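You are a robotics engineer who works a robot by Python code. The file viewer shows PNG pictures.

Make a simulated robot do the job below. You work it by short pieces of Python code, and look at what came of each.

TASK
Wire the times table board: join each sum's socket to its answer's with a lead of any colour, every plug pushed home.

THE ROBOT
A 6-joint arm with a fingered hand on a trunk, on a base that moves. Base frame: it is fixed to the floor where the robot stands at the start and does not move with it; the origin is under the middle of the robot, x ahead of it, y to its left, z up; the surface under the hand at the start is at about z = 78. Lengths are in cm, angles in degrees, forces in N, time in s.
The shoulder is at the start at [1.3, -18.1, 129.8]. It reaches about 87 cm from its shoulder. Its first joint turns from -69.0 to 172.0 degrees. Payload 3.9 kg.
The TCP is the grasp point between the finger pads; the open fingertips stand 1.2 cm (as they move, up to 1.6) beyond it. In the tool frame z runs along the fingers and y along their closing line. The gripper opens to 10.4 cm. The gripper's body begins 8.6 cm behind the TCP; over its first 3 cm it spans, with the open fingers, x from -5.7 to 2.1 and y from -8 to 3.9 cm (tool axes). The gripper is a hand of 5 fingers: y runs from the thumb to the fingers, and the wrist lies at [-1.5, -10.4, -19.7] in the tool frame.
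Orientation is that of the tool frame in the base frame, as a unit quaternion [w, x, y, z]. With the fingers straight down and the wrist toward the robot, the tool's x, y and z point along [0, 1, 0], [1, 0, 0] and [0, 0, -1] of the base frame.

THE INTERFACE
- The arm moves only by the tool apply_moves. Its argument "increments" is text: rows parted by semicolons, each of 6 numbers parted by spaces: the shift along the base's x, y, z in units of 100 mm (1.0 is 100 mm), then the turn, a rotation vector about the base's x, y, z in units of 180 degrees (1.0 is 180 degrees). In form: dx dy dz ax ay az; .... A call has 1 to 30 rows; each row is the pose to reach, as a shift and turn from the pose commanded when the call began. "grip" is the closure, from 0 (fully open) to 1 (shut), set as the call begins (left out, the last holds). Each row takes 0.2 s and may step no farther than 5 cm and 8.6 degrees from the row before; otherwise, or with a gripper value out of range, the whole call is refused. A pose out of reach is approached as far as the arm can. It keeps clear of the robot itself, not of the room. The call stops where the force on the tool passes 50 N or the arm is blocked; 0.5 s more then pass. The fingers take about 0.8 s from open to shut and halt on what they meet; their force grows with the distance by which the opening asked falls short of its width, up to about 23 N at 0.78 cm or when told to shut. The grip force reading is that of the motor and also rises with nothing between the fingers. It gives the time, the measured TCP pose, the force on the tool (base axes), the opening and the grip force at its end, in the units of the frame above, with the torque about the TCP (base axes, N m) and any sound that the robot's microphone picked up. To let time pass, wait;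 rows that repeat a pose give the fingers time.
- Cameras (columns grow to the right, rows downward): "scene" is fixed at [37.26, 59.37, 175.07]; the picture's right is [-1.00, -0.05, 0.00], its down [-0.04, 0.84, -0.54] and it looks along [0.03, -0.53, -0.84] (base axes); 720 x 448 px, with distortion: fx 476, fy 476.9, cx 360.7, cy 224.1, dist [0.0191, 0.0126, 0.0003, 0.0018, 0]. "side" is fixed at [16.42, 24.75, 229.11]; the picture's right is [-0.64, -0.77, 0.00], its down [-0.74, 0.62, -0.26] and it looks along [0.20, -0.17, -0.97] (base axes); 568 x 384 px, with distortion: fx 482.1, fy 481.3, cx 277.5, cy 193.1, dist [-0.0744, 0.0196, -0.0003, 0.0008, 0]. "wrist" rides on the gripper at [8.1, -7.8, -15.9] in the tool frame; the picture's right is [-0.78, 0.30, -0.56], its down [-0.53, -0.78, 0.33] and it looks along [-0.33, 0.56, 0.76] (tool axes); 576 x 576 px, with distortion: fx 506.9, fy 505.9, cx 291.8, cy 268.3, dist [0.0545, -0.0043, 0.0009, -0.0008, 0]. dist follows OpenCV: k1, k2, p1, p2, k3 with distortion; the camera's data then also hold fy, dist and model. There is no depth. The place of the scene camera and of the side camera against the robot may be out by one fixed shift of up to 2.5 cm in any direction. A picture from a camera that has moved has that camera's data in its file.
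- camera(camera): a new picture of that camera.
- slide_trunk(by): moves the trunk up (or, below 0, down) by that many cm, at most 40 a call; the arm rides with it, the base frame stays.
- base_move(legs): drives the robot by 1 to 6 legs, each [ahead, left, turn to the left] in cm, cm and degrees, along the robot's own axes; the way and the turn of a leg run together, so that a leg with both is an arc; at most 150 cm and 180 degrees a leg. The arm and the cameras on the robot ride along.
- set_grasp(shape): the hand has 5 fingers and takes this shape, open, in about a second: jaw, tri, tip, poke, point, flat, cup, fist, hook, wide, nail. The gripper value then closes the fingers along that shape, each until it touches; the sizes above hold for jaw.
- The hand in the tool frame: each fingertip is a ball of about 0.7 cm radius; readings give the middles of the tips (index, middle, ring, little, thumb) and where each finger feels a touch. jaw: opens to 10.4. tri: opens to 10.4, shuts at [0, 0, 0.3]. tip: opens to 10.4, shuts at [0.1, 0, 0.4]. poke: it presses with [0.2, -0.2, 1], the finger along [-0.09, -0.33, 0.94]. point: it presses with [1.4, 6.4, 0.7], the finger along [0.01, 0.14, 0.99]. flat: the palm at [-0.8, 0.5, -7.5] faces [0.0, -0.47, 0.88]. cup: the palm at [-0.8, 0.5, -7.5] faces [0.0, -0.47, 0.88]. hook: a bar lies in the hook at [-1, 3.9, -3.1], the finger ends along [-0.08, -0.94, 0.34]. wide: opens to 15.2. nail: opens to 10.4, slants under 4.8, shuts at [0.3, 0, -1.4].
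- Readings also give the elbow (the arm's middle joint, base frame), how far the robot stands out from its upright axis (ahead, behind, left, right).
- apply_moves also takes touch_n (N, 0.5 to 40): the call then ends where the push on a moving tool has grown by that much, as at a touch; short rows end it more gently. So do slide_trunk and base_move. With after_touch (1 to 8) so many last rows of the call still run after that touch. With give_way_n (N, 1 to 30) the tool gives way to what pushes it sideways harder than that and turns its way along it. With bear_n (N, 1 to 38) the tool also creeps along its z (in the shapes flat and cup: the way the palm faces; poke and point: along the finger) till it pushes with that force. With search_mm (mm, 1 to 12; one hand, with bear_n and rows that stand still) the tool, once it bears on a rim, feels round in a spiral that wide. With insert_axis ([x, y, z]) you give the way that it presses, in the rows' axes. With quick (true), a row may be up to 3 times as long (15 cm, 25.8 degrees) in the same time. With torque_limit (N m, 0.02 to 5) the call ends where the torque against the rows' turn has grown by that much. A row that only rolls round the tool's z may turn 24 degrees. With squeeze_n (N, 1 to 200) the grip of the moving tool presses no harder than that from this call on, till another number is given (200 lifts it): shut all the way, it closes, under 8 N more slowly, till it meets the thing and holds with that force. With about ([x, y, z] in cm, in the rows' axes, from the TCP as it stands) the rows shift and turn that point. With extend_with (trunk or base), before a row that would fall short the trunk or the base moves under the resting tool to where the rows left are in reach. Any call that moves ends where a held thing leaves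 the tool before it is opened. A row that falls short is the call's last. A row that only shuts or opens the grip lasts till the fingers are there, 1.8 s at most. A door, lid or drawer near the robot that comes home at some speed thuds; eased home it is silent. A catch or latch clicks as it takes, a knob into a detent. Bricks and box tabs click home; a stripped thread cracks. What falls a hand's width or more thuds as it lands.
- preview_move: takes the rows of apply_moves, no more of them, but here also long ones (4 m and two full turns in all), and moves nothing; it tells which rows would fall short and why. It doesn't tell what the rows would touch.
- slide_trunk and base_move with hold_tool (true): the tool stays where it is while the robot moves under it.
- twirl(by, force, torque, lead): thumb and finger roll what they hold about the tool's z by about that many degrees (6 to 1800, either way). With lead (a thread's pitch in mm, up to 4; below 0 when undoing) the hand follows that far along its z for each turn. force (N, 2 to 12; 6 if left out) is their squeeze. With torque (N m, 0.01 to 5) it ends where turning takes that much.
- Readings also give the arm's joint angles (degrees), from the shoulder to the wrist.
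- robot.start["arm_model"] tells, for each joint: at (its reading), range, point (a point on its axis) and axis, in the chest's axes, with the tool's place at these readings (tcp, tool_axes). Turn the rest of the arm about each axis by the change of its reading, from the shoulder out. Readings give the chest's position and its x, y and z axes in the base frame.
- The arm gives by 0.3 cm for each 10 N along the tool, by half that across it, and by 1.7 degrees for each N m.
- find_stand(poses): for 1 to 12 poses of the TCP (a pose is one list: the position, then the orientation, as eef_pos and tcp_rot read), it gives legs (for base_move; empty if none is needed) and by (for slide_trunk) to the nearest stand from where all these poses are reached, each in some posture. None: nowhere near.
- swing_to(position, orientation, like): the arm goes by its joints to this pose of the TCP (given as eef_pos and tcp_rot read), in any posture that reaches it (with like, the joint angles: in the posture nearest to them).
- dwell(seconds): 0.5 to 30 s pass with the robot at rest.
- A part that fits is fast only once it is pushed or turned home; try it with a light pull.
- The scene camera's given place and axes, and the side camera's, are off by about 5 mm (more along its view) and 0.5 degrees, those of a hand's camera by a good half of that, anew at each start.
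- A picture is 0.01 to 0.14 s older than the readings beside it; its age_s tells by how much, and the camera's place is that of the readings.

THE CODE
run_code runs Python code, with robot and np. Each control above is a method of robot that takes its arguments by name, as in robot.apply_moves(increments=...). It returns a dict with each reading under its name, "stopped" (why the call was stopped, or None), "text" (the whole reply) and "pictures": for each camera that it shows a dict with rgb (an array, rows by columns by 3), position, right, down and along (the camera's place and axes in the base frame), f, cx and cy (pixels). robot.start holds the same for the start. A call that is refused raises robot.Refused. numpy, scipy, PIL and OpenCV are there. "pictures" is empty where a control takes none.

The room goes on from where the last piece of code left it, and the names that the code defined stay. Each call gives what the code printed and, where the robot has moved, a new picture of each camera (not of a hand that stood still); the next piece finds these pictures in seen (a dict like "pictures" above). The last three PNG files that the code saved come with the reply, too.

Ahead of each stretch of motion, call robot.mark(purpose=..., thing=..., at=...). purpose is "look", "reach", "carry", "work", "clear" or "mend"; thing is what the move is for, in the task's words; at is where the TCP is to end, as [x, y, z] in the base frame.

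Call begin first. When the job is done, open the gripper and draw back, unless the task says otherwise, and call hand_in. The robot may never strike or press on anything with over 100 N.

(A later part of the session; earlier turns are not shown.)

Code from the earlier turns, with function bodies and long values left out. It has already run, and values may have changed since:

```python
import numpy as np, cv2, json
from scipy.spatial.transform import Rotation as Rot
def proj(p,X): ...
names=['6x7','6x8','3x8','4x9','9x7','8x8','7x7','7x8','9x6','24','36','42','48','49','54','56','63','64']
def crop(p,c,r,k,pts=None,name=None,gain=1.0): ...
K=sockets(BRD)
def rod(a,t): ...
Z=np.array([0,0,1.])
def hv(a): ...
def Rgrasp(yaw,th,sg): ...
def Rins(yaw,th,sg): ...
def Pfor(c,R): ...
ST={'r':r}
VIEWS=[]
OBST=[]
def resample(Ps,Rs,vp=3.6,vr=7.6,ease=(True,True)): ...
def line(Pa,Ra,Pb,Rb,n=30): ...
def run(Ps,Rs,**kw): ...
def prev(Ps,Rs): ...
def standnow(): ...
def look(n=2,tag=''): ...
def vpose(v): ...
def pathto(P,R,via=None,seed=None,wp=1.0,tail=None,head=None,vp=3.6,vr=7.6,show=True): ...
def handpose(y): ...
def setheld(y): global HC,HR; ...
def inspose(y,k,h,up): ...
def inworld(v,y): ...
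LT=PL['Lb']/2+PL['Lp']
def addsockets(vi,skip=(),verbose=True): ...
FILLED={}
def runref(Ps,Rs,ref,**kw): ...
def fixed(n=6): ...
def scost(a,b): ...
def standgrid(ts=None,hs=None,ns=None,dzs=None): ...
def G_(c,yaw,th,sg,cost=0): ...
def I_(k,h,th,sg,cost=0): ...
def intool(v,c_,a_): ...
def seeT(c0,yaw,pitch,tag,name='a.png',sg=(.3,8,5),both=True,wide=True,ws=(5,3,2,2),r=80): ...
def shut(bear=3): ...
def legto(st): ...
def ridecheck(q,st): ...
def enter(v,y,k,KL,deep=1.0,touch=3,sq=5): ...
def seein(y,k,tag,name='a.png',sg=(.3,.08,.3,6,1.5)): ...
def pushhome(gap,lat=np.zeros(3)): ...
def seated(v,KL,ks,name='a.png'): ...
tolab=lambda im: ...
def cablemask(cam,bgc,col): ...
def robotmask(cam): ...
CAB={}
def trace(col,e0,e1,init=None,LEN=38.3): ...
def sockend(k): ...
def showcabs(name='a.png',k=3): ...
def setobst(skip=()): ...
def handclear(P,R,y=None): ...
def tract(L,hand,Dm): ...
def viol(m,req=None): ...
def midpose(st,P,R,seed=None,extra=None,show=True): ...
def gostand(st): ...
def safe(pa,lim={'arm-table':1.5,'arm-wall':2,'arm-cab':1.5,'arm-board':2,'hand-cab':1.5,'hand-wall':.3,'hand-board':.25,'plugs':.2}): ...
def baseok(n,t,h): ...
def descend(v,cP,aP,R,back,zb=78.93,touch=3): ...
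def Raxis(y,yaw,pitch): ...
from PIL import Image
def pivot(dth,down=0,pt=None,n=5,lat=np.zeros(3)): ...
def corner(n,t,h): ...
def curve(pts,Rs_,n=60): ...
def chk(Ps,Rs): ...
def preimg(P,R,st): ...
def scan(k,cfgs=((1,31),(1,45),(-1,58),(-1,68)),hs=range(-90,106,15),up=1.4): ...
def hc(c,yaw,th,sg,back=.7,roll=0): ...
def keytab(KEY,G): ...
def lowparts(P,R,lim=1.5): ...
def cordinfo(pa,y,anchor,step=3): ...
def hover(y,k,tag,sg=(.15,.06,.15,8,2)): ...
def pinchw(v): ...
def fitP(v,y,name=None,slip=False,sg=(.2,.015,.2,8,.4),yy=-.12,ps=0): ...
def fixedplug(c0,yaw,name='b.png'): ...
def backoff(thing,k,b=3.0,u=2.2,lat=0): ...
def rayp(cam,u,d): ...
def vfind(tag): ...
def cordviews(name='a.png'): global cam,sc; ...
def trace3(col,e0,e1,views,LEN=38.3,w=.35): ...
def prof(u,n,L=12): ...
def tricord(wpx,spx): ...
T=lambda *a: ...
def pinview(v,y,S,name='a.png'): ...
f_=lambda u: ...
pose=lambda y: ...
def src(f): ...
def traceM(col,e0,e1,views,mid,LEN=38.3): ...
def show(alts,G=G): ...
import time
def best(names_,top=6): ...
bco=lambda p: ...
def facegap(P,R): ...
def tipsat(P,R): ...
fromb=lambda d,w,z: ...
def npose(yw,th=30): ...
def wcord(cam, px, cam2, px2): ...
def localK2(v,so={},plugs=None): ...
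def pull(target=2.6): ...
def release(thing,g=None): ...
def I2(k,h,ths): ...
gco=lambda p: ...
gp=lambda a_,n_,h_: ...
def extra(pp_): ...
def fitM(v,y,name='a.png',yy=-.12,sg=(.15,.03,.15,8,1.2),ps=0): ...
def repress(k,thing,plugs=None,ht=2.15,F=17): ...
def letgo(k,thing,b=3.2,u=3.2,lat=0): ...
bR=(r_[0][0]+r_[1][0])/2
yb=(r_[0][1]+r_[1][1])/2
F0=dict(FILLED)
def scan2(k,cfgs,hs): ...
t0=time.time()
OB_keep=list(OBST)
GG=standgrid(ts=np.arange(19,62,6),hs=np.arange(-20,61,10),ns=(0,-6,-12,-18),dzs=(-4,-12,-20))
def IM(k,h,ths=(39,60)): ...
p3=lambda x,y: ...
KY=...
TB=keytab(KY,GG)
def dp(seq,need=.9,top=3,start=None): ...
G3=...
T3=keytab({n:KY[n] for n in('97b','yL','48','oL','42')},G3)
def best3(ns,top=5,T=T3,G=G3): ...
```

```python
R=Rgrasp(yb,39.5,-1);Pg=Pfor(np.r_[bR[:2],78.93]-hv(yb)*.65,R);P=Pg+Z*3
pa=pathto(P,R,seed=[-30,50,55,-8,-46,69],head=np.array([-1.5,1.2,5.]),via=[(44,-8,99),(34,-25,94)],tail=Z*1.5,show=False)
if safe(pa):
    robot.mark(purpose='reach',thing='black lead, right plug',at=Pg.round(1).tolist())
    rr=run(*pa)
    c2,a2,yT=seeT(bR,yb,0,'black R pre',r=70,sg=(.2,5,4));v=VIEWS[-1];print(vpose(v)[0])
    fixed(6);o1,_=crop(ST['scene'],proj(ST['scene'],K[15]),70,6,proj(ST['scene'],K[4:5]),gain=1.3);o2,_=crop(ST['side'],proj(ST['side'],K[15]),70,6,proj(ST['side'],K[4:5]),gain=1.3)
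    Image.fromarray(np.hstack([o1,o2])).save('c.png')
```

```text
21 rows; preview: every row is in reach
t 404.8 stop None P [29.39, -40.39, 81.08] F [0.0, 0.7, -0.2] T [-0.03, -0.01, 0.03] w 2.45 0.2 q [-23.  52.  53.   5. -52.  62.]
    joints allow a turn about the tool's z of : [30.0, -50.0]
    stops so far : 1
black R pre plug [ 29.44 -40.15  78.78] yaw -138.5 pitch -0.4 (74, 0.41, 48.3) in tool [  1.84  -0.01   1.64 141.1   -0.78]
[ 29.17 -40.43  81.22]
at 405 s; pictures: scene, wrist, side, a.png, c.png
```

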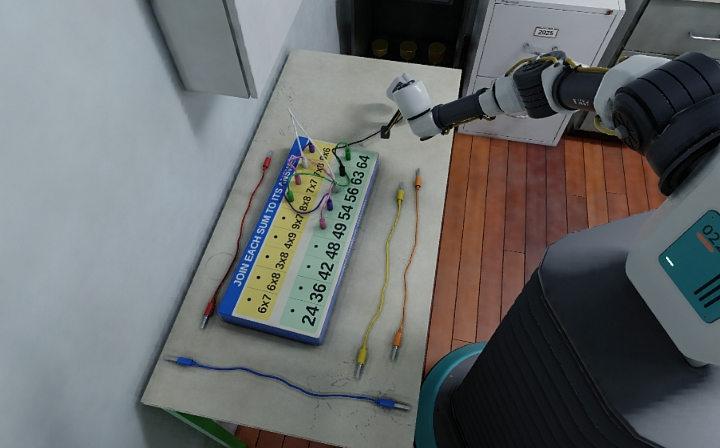

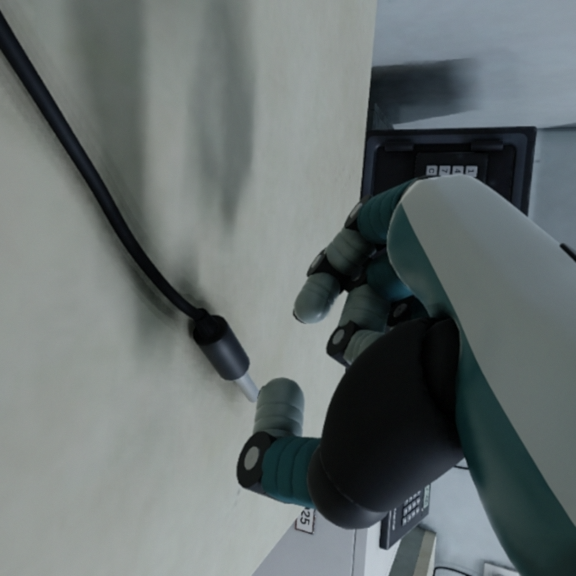

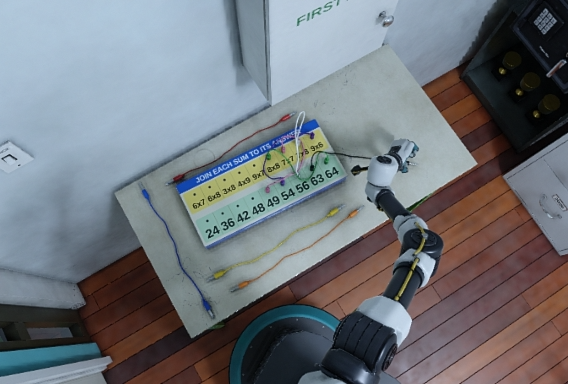

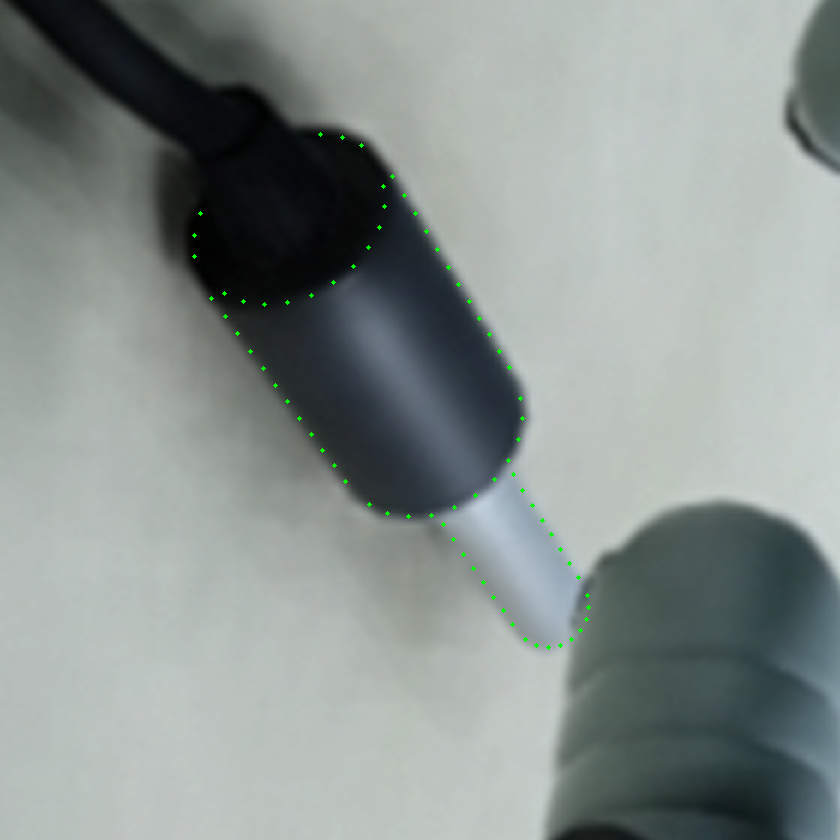

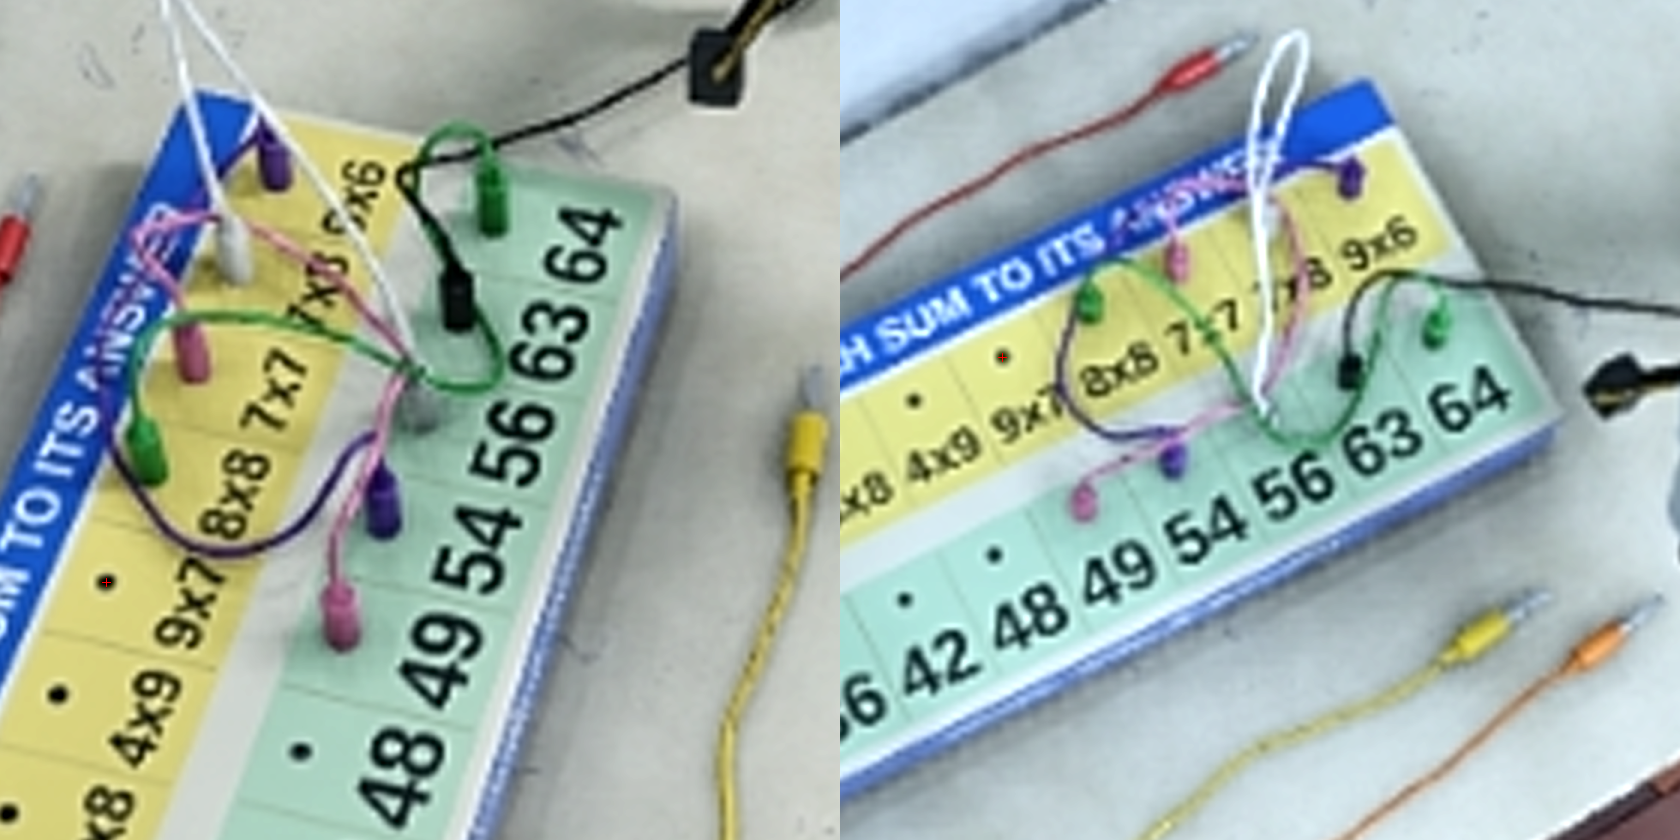

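```python
for col,(a,b) in (('purple',(8,14)),('pink',(6,13))):
    C=trace(col,sockend(a),sockend(b));print((C[::4]-[0,0,83.12]).round(1).tolist())
setobst()
R=Rgrasp(yT[2],39.5,-1)
rr=descend(VIEWS[-1],c2*.7+bR*.3,a2,R,.6)
if not rr['stopped']:
    rr=shut()
    v=look(3,'black R held');y0=intool(v,c2,a2);t_=rr['touch'];print(y0,t_)
    yh0=fitM(v,y0,yy=(t_[0][1]+t_[4][1])/2,sg=(.15,.04,.15,3,1.2));setheld(yh0)
```

```text
purple cost 36 top [ 55.7 -18.1  88. ]
[[54.8, -21.0, 2.7], [55.4, -19.0, 4.8], [57.1, -15.9, 4.3], [59.3, -14.5, 2.1], [60.8, -12.7, 0.2], [60.8, -9.5, -0.6], [59.5, -6.2, -0.9], [57.5, -3.5, -0.7], [55.2, -1.5, 0.8], [52.8, -1.0, 2.9], [50.2, -2.4, 4.2], [48.9, -3.6, 2.7]]
pink cost 22 top [48.5 -3.2 90.4]
[[57.1, -10.8, 2.7], [58.2, -12.4, 4.6], [58.8, -15.1, 4.0], [56.4, -16.7, 2.2], [53.1, -16.2, 1.0], [50.8, -13.9, 1.3], [49.2, -11.2, 2.8], [48.3, -8.7, 4.9], [48.1, -5.7, 6.7], [48.7, -2.4, 7.2], [49.5, 0.3, 5.7], [50.0, 1.5, 2.7]]
clear [ 0.18 34.53  0.97  6.72  0.62]
t 407.2 stop None P [29.54, -40.68, 77.89] F [-0.1, -0.5, 1.7] T [0.01, 0.0, 0.02] w 2.44 0.0 q [-11.  46.  38.  -4. -45.  59.]
    touch : [[0.64, 1.47, -0.7], None, None, None, [0.8, -1.56, -0.74]]
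    joints allow a turn about the tool's z of : [20.0, -40.0]
    stops so far : 1
target [ 29.22 -40.51  77.96] tips [[31.62, -41.38, 78.9], [29.0, -38.41, 78.93]]
t 408.8 stop None P [29.57, -40.69, 77.9] F [0.4, -0.2, 1.7] T [0.03, -0.04, -0.06] w 1.08 5.3 q [-11.  46.  38.  -4. -45.  60.]
    mean force : [0.5, -0.64, 3.38]
    touch : [[0.39, 0.55, -1.01], None, None, None, [0.27, -0.78, -1.32]]
    joints allow a turn about the tool's z of : [20.0, -40.0]
    stops so far : 1
[0.34, 1.26, -1.39] [0.29, -1.44, -1.61] [[31.26359911867385, -40.86312895798792, 78.75851522358849], [29.53707249227789, -38.78455508938836, 78.95735304977072]]
[ -0.2   -0.26  -0.79 140.91  -0.28] [[0.39, 0.55, -1.01], None, None, None, [0.27, -0.78, -1.32]]
in hand [ -0.04  -0.07  -1.09 140.68  -1.3 ] (36, 0.27, 24.5) tip [-3.4  -0.17  1.66]
at 409 s; pictures: scene, wrist, side, a.png
```

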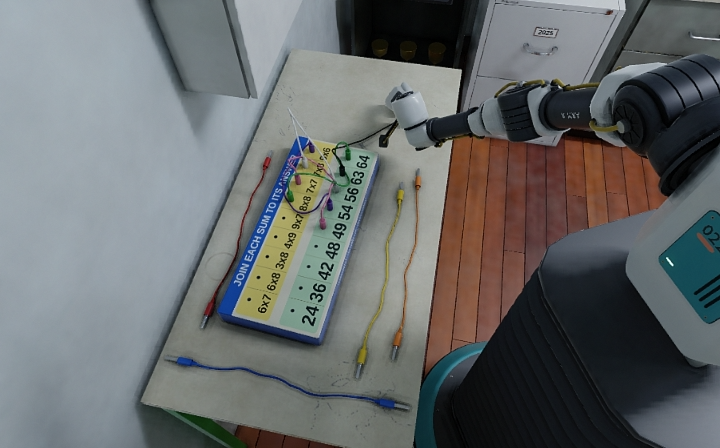

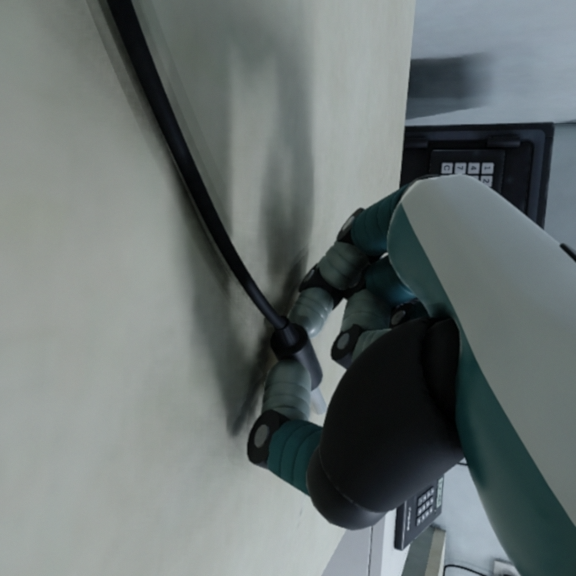

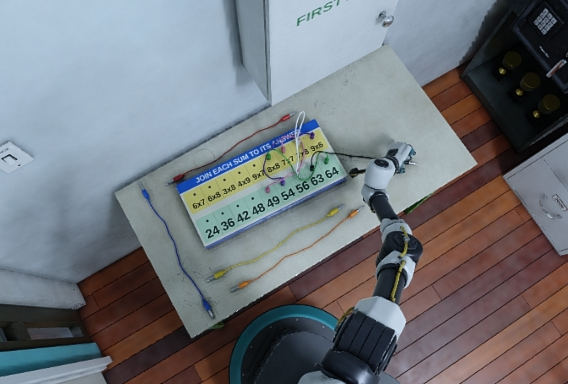

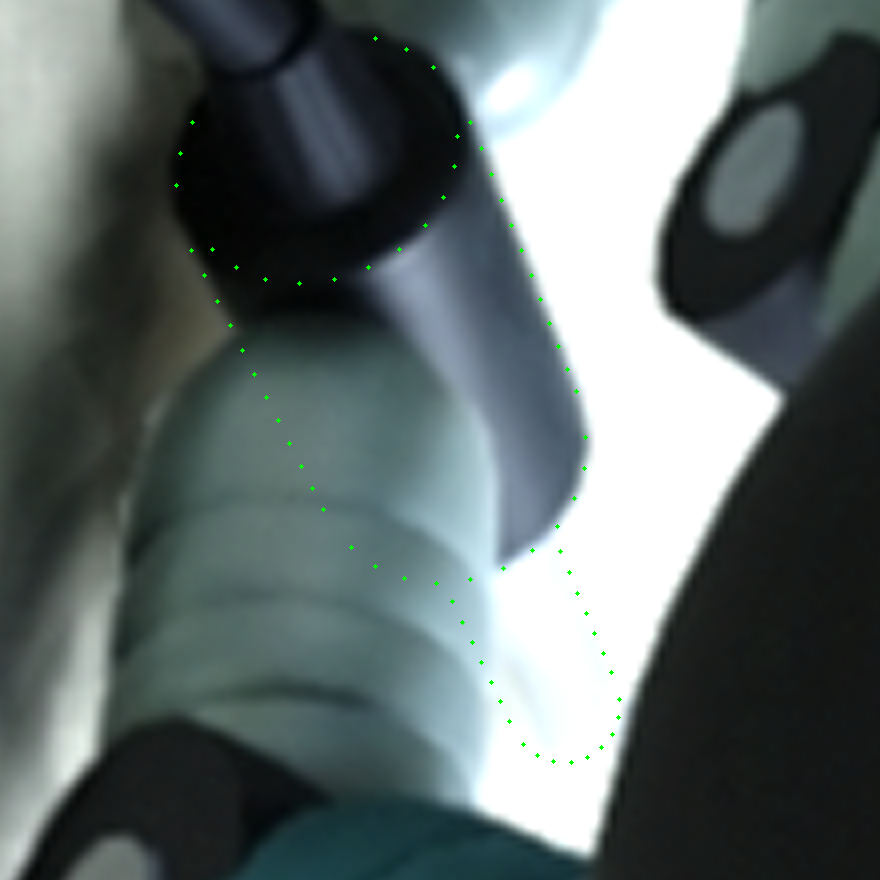

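```python
Pi,Ri=inspose(yh0,4,-26,2.2)
pa=pathto(Pi,Ri,seed=[23,14,52,-47,-78,160],head=Z*2.2+np.array([.6,.6,0]),tail=Z*4,via=[(36,-32,94),(42,-21,106),(47,-8,105),(55,0,99)],wp=1.6);ok=safe(pa);cordinfo(pa,yh0,np.array([48.5,-17,88.5]),2)
```

```text
q0 [-15.  49.  45.   0. -49.  59.] q1 [ 21.  14.  63. -48. -82. 155.]
arm-table 8.4, arm-wall 23.1, arm-cab 15.9, arm-board 7.1, hand-table 2.2, hand-wall 16.3, hand-cab 10.4, hand-board 3.0, self 2.5, plugs 2.1, joint 5.5, -j6 49.2, elbow 45.0, det 13.6
[[30.2, -40.1, 80.1], [33.6, -36.7, 86.9], [36.4, -32.0, 94.1], [39.9, -26.8, 101.3], [42.8, -20.6, 105.4], [45.4, -12.7, 105.2], [49.6, -5.4, 103.4], [55.4, -1.6, 99.3]]
24 rows; preview: every row is in reach
[ 29.9 -40.4  79.1] exit [ 0.76  0.65 -0.  ] d 31 anchor in tool [ 0.53 -0.16 -0.83] [ 1.3 33.9  2.   6.3  1.6]
[ 32.4 -38.3  84.2] exit [ 0.81  0.59 -0.06] d 27 anchor in tool [ 0.56 -0.23 -0.79] [ 6.1 31.   4.7  3.4  2.6]
[ 34.8 -34.7  90. ] exit [ 0.86  0.5  -0.08] d 22 anchor in tool [ 0.63 -0.33 -0.7 ] [11.  28.1  7.7  4.8  1.9]
[ 37.1 -31.   95.6] exit [ 0.89  0.46 -0.01] d 19 anchor in tool [ 0.73 -0.49 -0.47] [15.8 25.9 11.8  8.6  3.9]
[ 39.7 -27.  101. ] exit [0.88 0.46 0.14] d 18 anchor in tool [ 0.69 -0.72 -0.1 ] [20.5 24.2 15.5 13.8  6.6]
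[ 42.2 -22.2 104.9] exit [0.8  0.49 0.34] d 18 anchor in tool [ 0.44 -0.84  0.32] [24.1 23.6 19.1 15.9 12.4]
[ 44.  -16.6 105.7] exit [0.68 0.47 0.56] d 18 anchor in tool [ 0.1 -0.7  0.7] [25.2 24.3 20.2 16.9 11.1]
[ 46.2 -10.7 104.9] exit [0.52 0.39 0.76] d 18 anchor in tool [-0.23 -0.3   0.92] [25.2 25.1 20.1 16.8 11. ]
[ 49.7  -5.2 103.3] exit [0.34 0.27 0.9 ] d 19 anchor in tool [-0.46  0.23  0.86] [24.4 24.9 19.4 15.9 11.1]
[54.8 -1.8 99.8] exit [0.17 0.14 0.98] d 20 anchor in tool [-0.51  0.68  0.52] [21.3 21.3 16.3 12.8  9. ]
[59.3 -1.  94.3] exit [0.03 0.02 1.  ] d 20 anchor in tool [-0.35  0.93  0.11] [15.1 17.  10.1  7.2  5.1]
[60.1 -1.1 89.9] exit [-0. -0.  1.] d 20 anchor in tool [-0.18  0.98 -0.07] [10.6 16.3  5.6  4.   2.3]
at 409 s; pictures: scene, wrist, side
```

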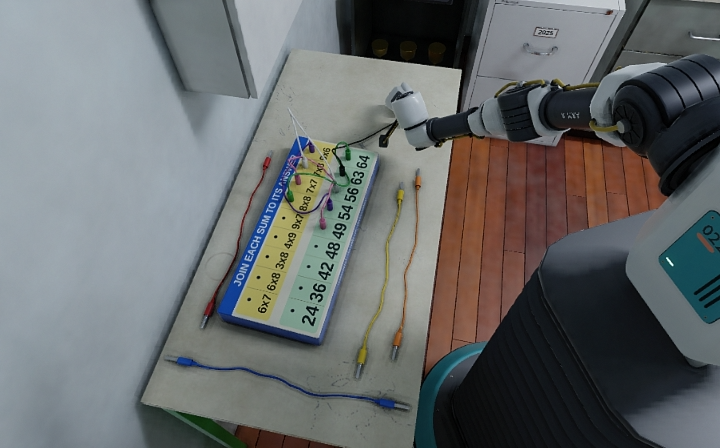

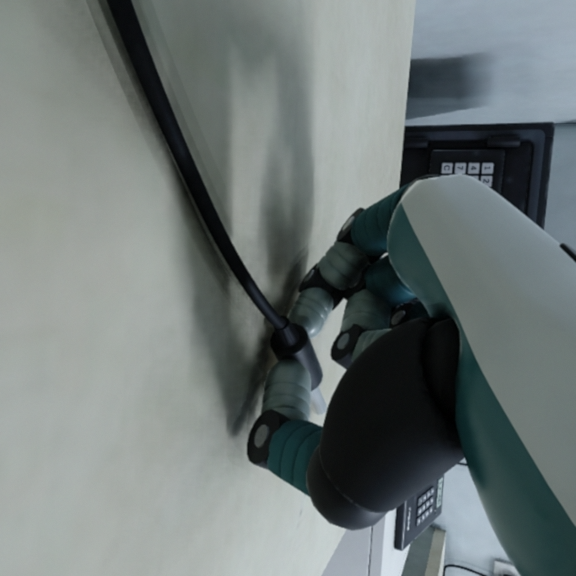

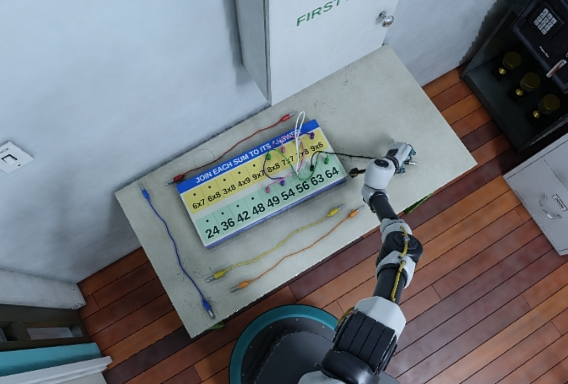

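```python
if ok:
    robot.mark(purpose='carry',thing='black plug to the 9x7 socket',at=Pi.round(1).tolist())
    rr=run(pa[0][:17],pa[1][:17]);refm=(pa[0][16],pa[1][16])
    v=look(2,'black mid');yh1=fitM(v,yh0,name=None)
    fixed(4);o1,_=crop(ST['scene'],proj(ST['scene'],K[15]),70,6,None,gain=1.3);o2,_=crop(ST['side'],proj(ST['side'],K[15]),70,6,None,gain=1.3)
    Image.fromarray(np.hstack([o1,o2])).save('c.png')
```

```text
t 413.4 stop None P [49.66, -5.22, 103.33] F [0.5, -0.4, 0.5] T [0.0, 0.02, 0.01] w 0.9 3.3 q [   8.   21.   95.  -51. -104.  118.]
    touch : [[0.18, 0.6, -1.26], None, None, None, [0.3, -0.78, -1.38]]
    joints allow a turn about the tool's z of : [20.0, -90.0]
    stops so far : 1
in hand [ -0.05  -0.12  -1.12 148.43   0.41] (36, 0.34, 23.4) tip [-3.76 -0.09  1.16]
at 413 s; pictures: scene, wrist, side, c.png
```

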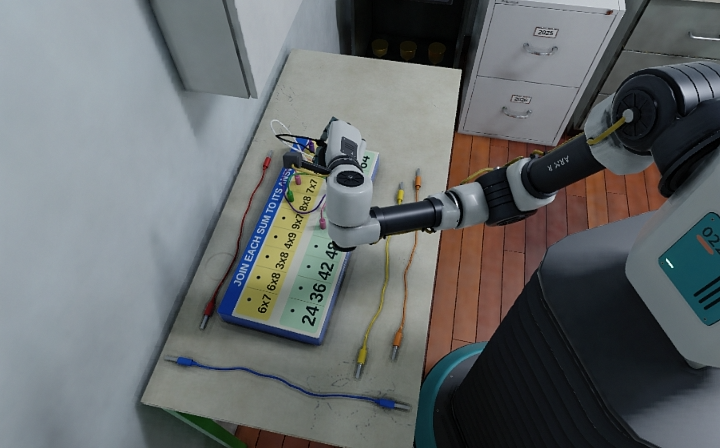

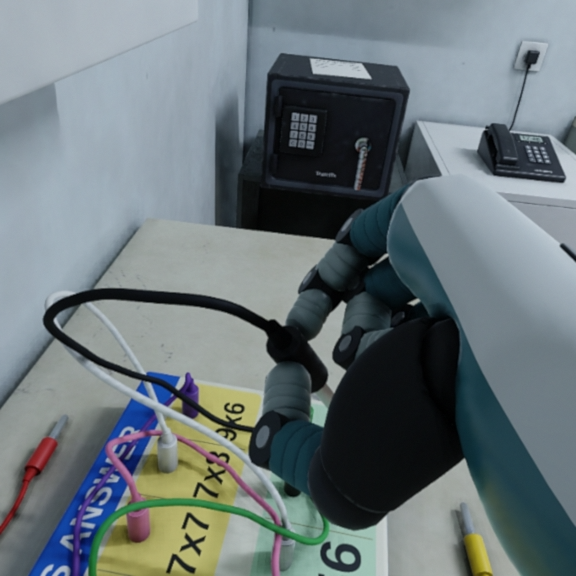

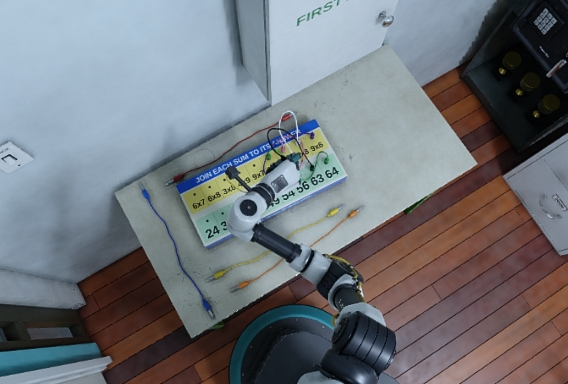

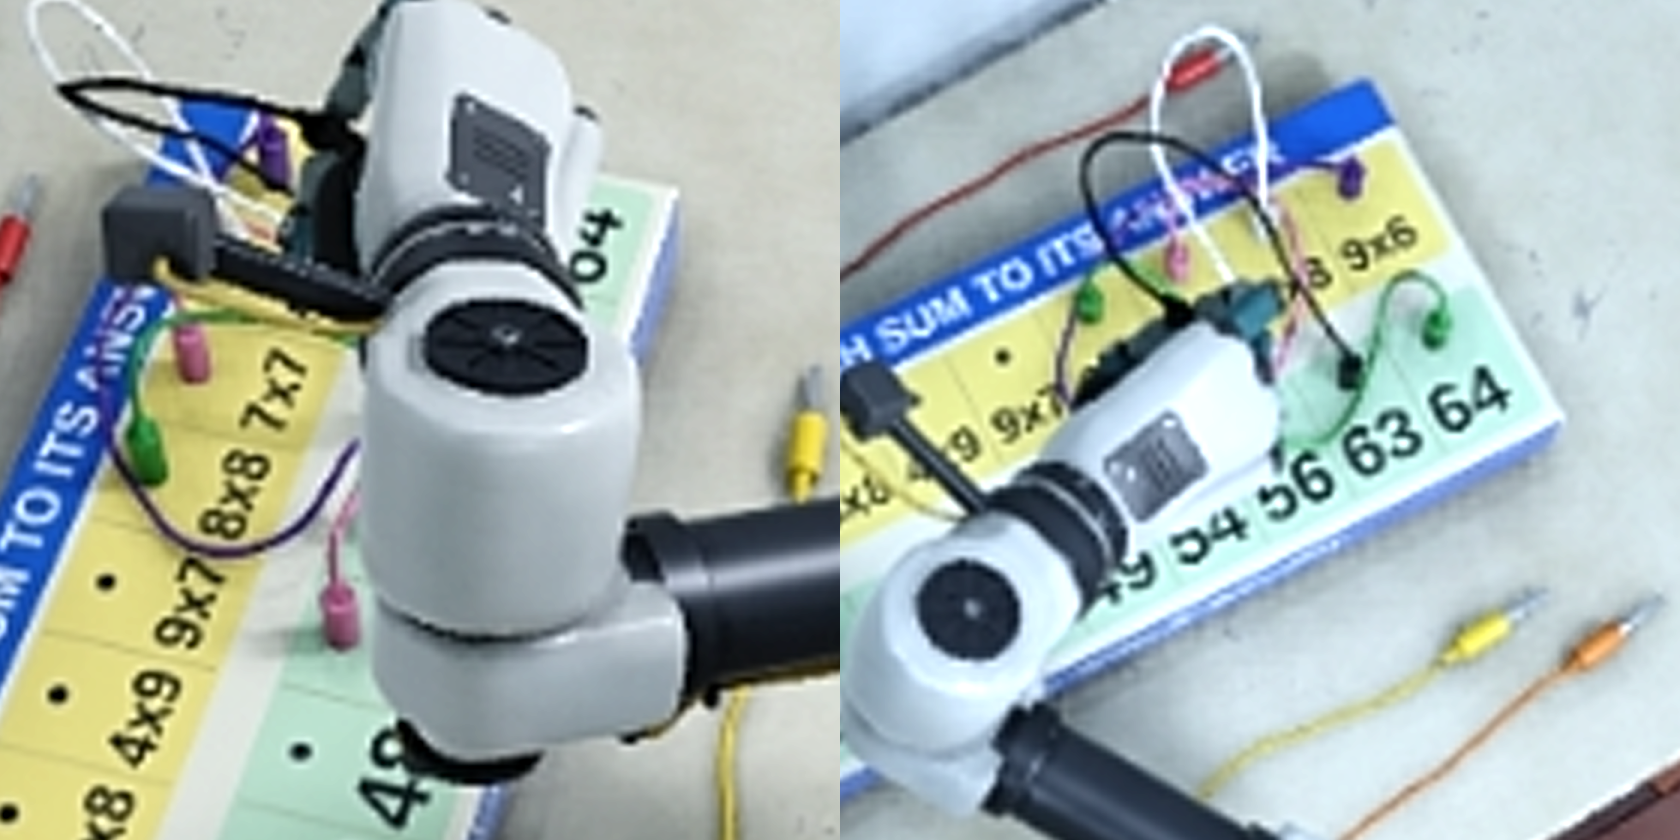

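```python
setheld(yh1);Ri=Rins(-26,40,-1);c_,a_=handpose(yh1);Pi=K[4]+Z*2.0-Ri@(c_+a_*LT)
pa=pathto(Pi,Ri,seed=[23,14,52,-47,-78,160],tail=Z*3.5,via=[(55.5,-1,99)]);ok=safe(pa)
if ok:
    robot.mark(purpose='carry',thing='black plug to the 9x7 socket',at=Pi.round(1).tolist())
    rr=run(*pa)
    v=look(3,'black R hover');yh=fitM(v,yh1,name='b.png');setheld(yh)
    so=addsockets(len(VIEWS)-1);KL=localK2(v,so);pinview(v,yh,KL[4])
```

```text
q0 [   8.   21.   95.  -50. -104.  119.] q1 [ 21.  15.  62. -46. -81. 155.]
arm-table 14.9, arm-wall 22.4, arm-cab 20.1, arm-board 9.9, hand-table 10.5, hand-wall 15.6, hand-cab 12.2, hand-board 5.5, self 2.8, plugs 4.2, joint 10.7, -j6 81.1, elbow 61.6, det 29.8
[[49.7, -5.2, 103.3], [51.2, -3.7, 102.4], [52.7, -2.3, 101.3], [54.2, -1.6, 100.2], [55.7, -1.3, 99.0], [57.1, -1.4, 97.5], [58.5, -1.5, 95.9], [59.7, -1.6, 94.1]]
9 rows; preview: every row is in reach
t 415.7 stop None P [60.54, -1.16, 88.67] F [-0.5, -0.9, 0.5] T [0.02, 0.03, 0.02] w 0.89 3.1 q [ 22.  13.  54. -48. -77. 161.]
    touch : [[0.31, 0.64, -1.22], None, None, None, [0.33, -0.77, -1.33]]
    joints allow a turn about the tool's z of : [20.0, -140.0]
    stops so far : 1
in hand [ -0.07  -0.12  -1.12 149.33   0.5 ] (38, 0.38, 22.8) tip [-3.81 -0.08  1.1 ]
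socket px off {3: [3.6, 3.7]}
9x6 [1.9 0.7] (44, 0.31, 32.9); 7x8 [2.1 1.3] (39, 0.45, 25.3); 63 [2.6 1.7] (41, 0.52, 24.7); 64 [2.3 1.6] (45, 0.26, 35.2); 
corr [-0.1   0.12 -0.03  0.04 -0.   -0.  ] res [[-0.2, -0.1], [0.0, 0.6], [-0.0, 0.1], [0.0, -0.2], [0.1, -0.3]]
tip-S [-0.11  0.34  1.86] [-0.15  0.07 -0.99]
at 416 s; pictures: scene, wrist, side, b.png, a.png
```

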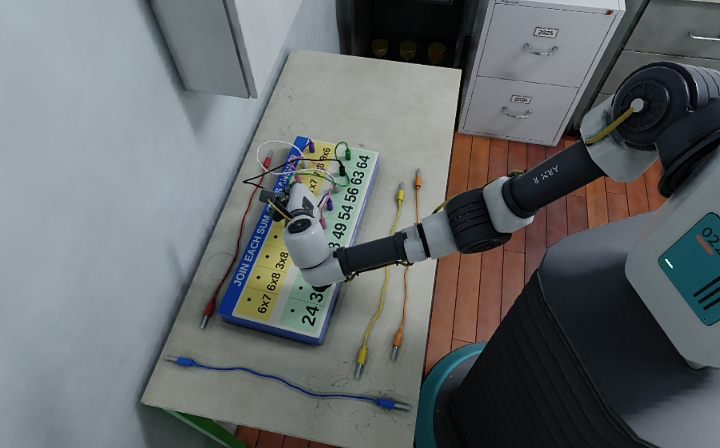

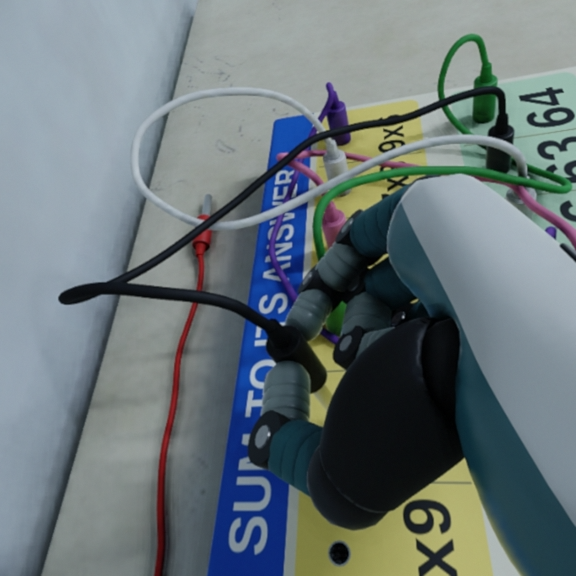

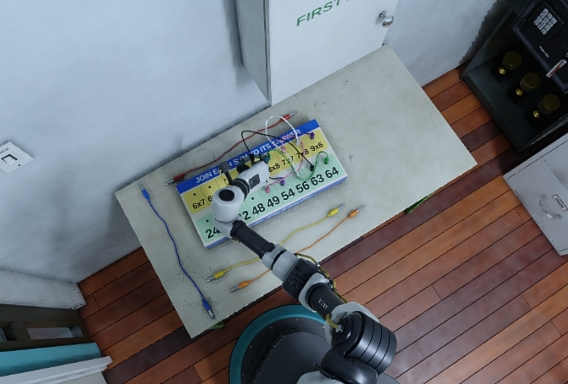

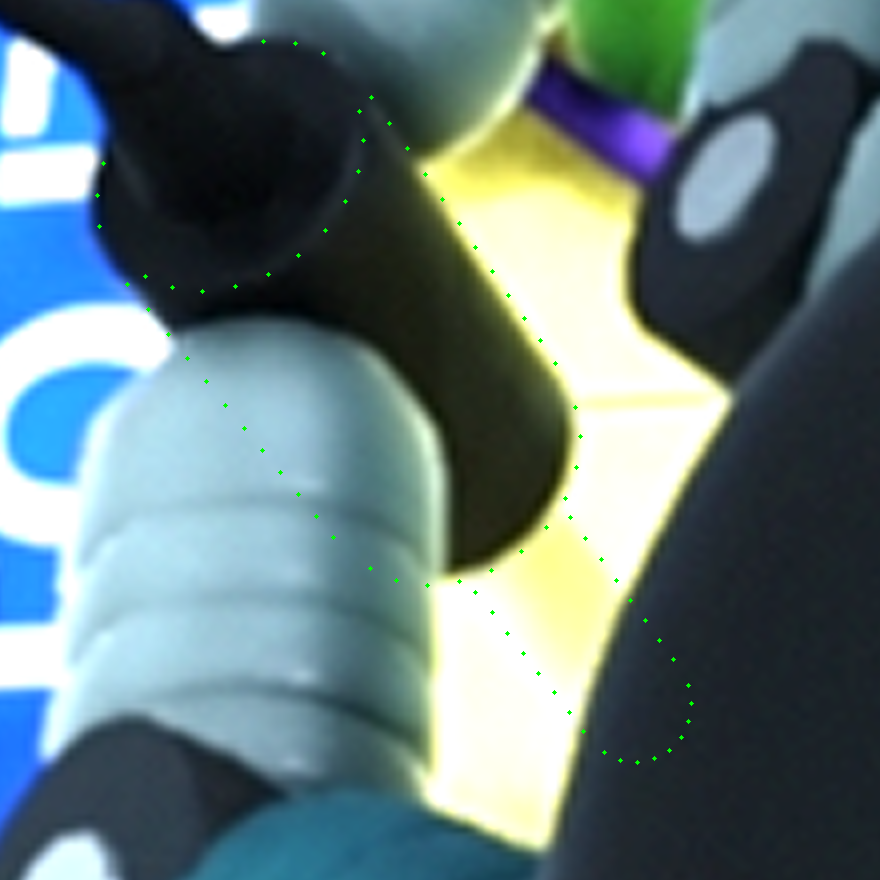

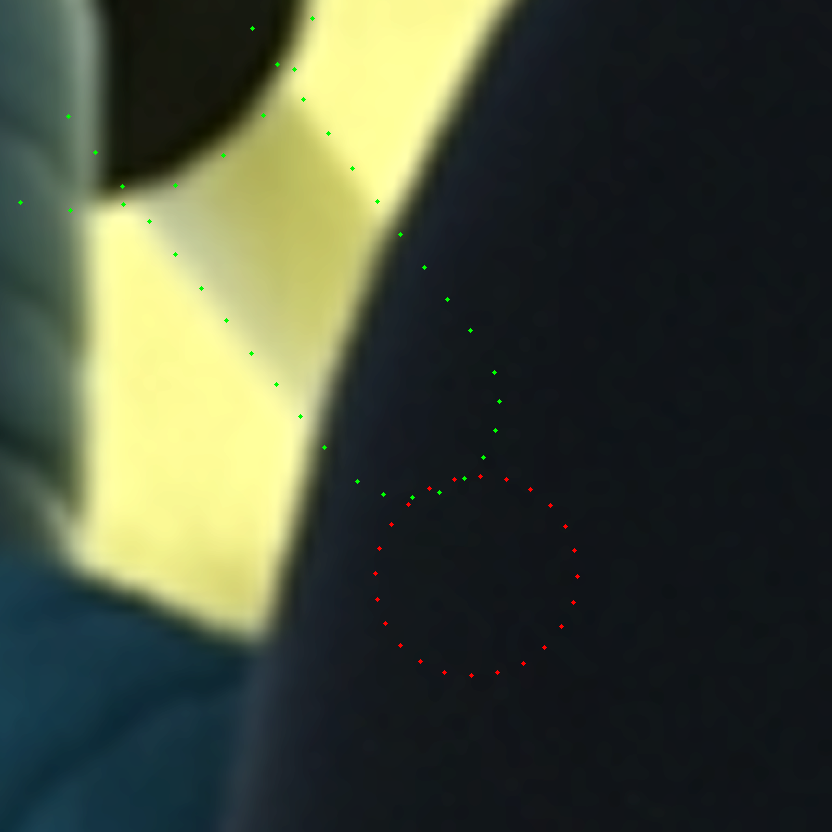

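```python
ref=vpose(v);R=ref[1];c_,a_=handpose(yh);bt=c_+a_*(LT-.3);P=KL[4]-R@bt
setheld(None);print(handclear(P-Z*.2,R))
a=resample(*line(*ref,P+Z*.65,R),vp=.8,ease=(True,False));hs=(.52,.39,.26,.13,0,-.13,-.22)
robot.mark(purpose='work',thing='black plug into the 9x7 socket',at=(P-Z*2.5).round(1).tolist())
rr=runref(np.r_[a[0],[P+Z*h for h in hs]],np.r_[a[1],[R]*len(hs)],ref,touch_n=2.5)
v=look(3,'black R mouth');y3=fitM(v,yh,name='b.png');so=addsockets(len(VIEWS)-1);KL=localK2(v,so);pinview(v,y3,KL[4])
```

```text
[ 6.96 15.71  1.94  1.04  0.62]
t 418.2 stop None P [60.83, -1.52, 86.32] F [0.2, -0.1, 0.1] T [-0.02, -0.01, 0.0] w 0.89 2.4 q [ 24.  13.  47. -50. -74. 165.]
    touch : [[0.32, 0.65, -1.23], None, None, None, [0.25, -0.79, -1.35]]
    joints allow a turn about the tool's z of : [10.0, -140.0]
    stops so far : 1
in hand [ -0.07  -0.12  -1.15 150.1    0.97] (34, 0.26, 25.9) tip [-3.84 -0.04  1.02]
socket px off {}
9x6 [ 0.6 -0.3] (45, 0.36, 32.3); 7x7 [0.5 0.7] (43, 0.44, 31.3); 56 [0.7 1.1] (40, 0.47, 23.8); 7x8 [0.5 0.1] (41, 0.48, 25.8); 63 [0.7 0.7] (36, 0.46, 21.2); 64 [ 0.7 -0.8] (41, 0.38, 30.4); 
corr [ 0.01  0.08 -0.03 -0.09  0.   -0.06] res [[-0.1, 0.3], [-0.1, -0.2], [0.1, -0.5], [-0.1, 0.1], [0.1, -0.3], [0.1, 0.8]]
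tip-S [-0.04  0.06 -0.39] [-0.16  0.06 -0.98]
at 418 s; pictures: scene, wrist, side, b.png, a.png
```

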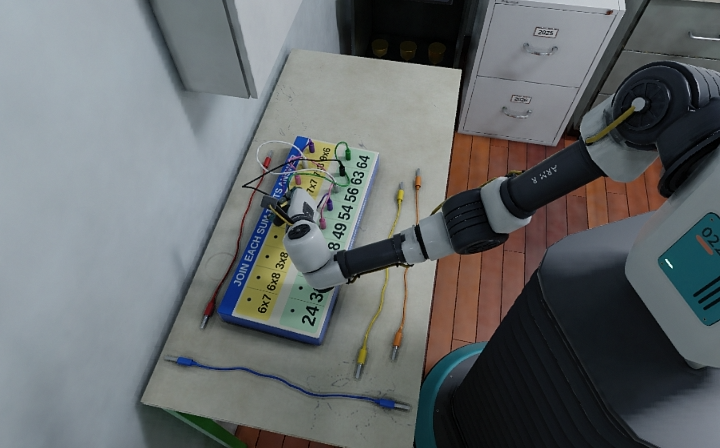

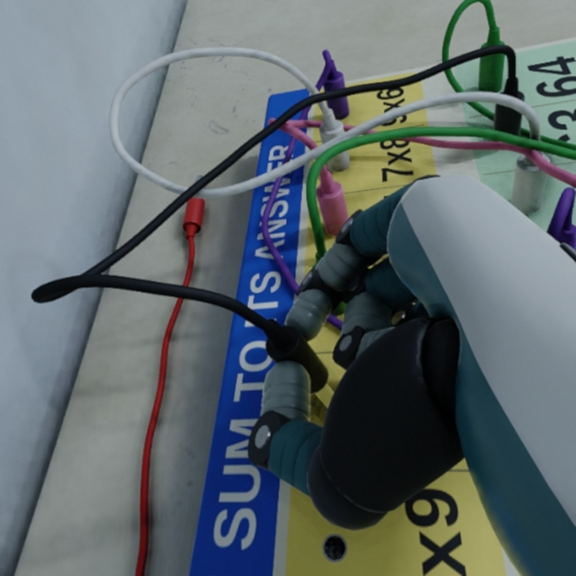

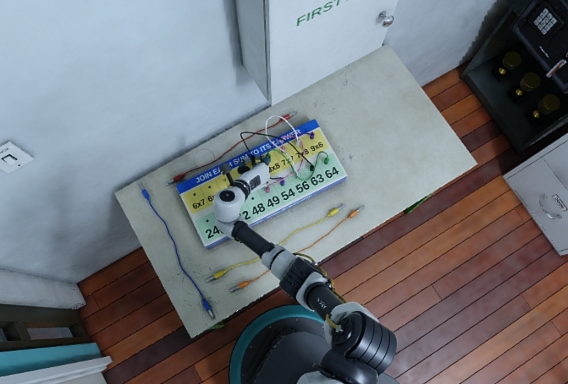

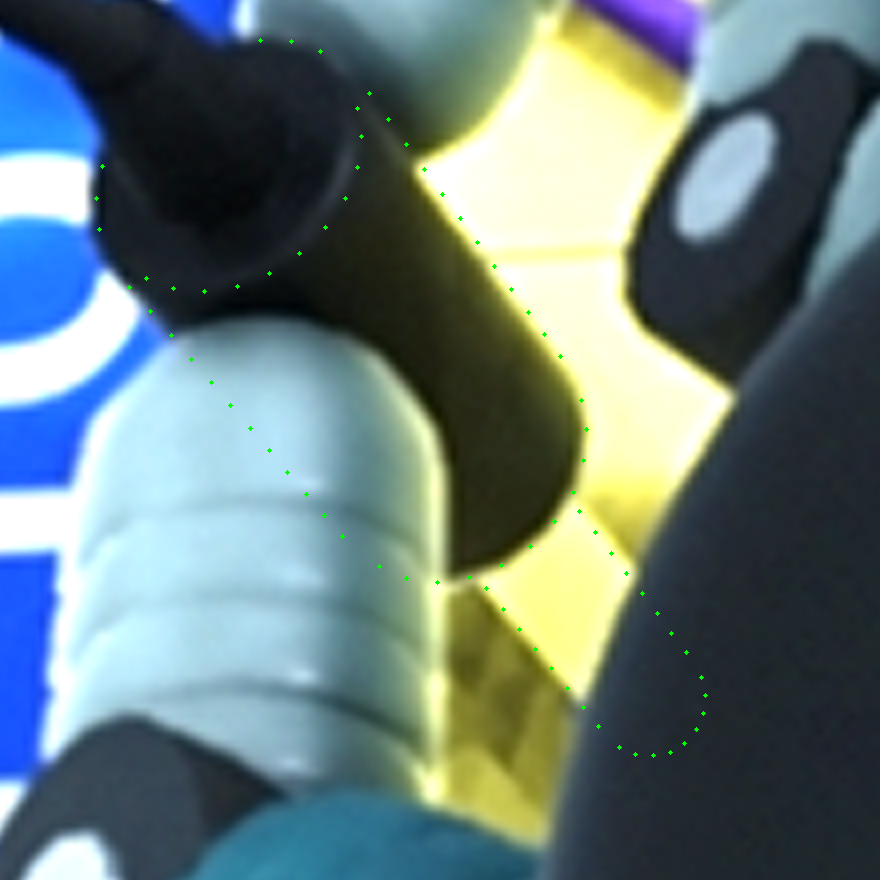

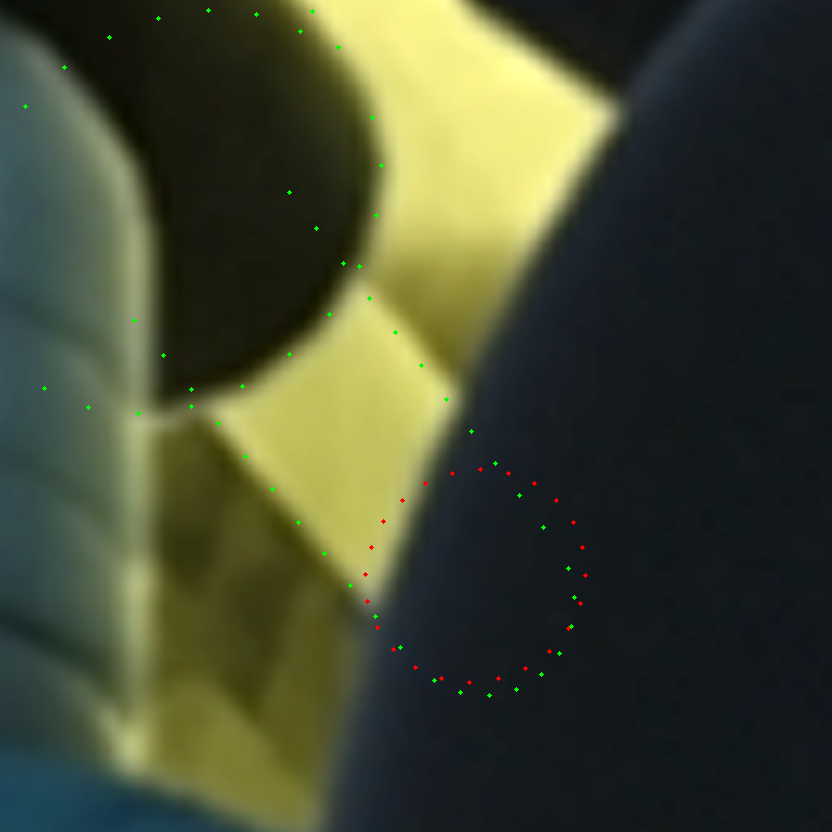

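```python
ref=vpose(v);pv=np.array([.27,-.12,-1.32]);c_,a_=handpose(y3);pv=c_+a_*((pv-c_)@a_);W=ref[0]+ref[1]@pv;print(pv,W-KL[4])
d=np.r_[(KL[4]-W)[:2],0];ax=np.cross(ref[1][:,2],-Z);ax/=np.linalg.norm(ax);Ps=[];Rs=[]
for sl_,dz,dth in((.25,.08,0),(.55,.15,1),(.85,.25,3),(1,.38,7),(1,.52,12),(1,.66,17),(1,.8,21)):
    R_=Rot.from_rotvec(ax*np.radians(dth)).as_matrix()@ref[1];R_=rod(Z,np.radians(-4*dth/21))@R_;Ps.append(W+d*sl_-Z*dz-R_@pv);Rs.append(R_)
Ps,Rs=np.array(Ps),np.array(Rs);chk(np.r_[Ps,[Ps[-1]-Z*2.3]],np.r_[Rs,Rs[-1:]]);t=prev(np.r_[Ps,[Ps[-1]-Z*2.3]],np.r_[Rs,Rs[-1:]])
if 'every row' in t:
    rr=runref(Ps,Rs,ref,touch_n=6)
    v=look(3,'black R pivot');y0=y3.copy();y0[3]=119;y0[:3]=pv+handpose(y0)[1]*.4
    y4=fitM(v,y0,name='b.png',sg=(.25,.03,.25,6,1.2));KL=localK2(v,{});cw,aw=inworld(v,y4);print('gap',(cw+aw*1.35)[2]-KL[4][2],aw,cw+aw*LT-KL[4])
```

```text
[ 0.26 -0.12 -1.34] [ 0.72 -0.24  4.27]
arm-table 9.0, arm-wall 17.6, arm-cab 18.3, arm-board 4.0, hand-table 5.5, hand-wall 12.9, hand-cab 16.2, hand-board 0.5, self 2.5, plugs 1.0, joint 6.2, -j6 73.1, elbow 32.0, det 26.0
hand [ 5.52 12.88  0.5   0.96  0.11] q end [ 36.  14.  32. -35. -79. 152.]
8 rows; preview: every row is in reach
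t 420.2 stop None P [59.53, -0.93, 85.36] F [-0.1, 0.6, 2.2] T [-0.04, 0.0, -0.03] w 0.96 3.7 q [ 32.  15.  43. -33. -85. 147.]
    touch : [[0.3, 0.49, -1.06], None, None, None, [0.38, -0.81, -1.29]]
    joints allow a turn about the tool's z of : [30.0, -130.0]
    stops so far : 1
in hand [  0.14  -0.13  -0.68 118.32   0.41] (33, 0.44, 19.0) tip [-1.92 -0.1   3.15]
9x6 [2.4 1.2] (42, 0.58, 27.3); 7x7 [2.4 2. ] (47, 0.27, 39.6); 7x8 [2.1 1.4] (40, 0.59, 23.8); 63 [ 3.3 -0.7] (35, 0.27, 24.1); 64 [1.7 2.1] (44, 0.5, 27.0); 8x8 [2.1 2.1] (45, 0.44, 30.9); 
corr [-0.04  0.1   0.01  0.06  0.07 -0.07] res [[-0.3, 0.2], [-0.1, -0.3], [0.1, 0.0], [-0.8, 2.1], [0.6, -0.9], [0.3, -0.1]]
gap 1.525196710380797 [ 0.01 -0.01 -1.  ] [ 0.13 -0.11 -1.47]
at 420 s; pictures: scene, wrist, side, b.png
```

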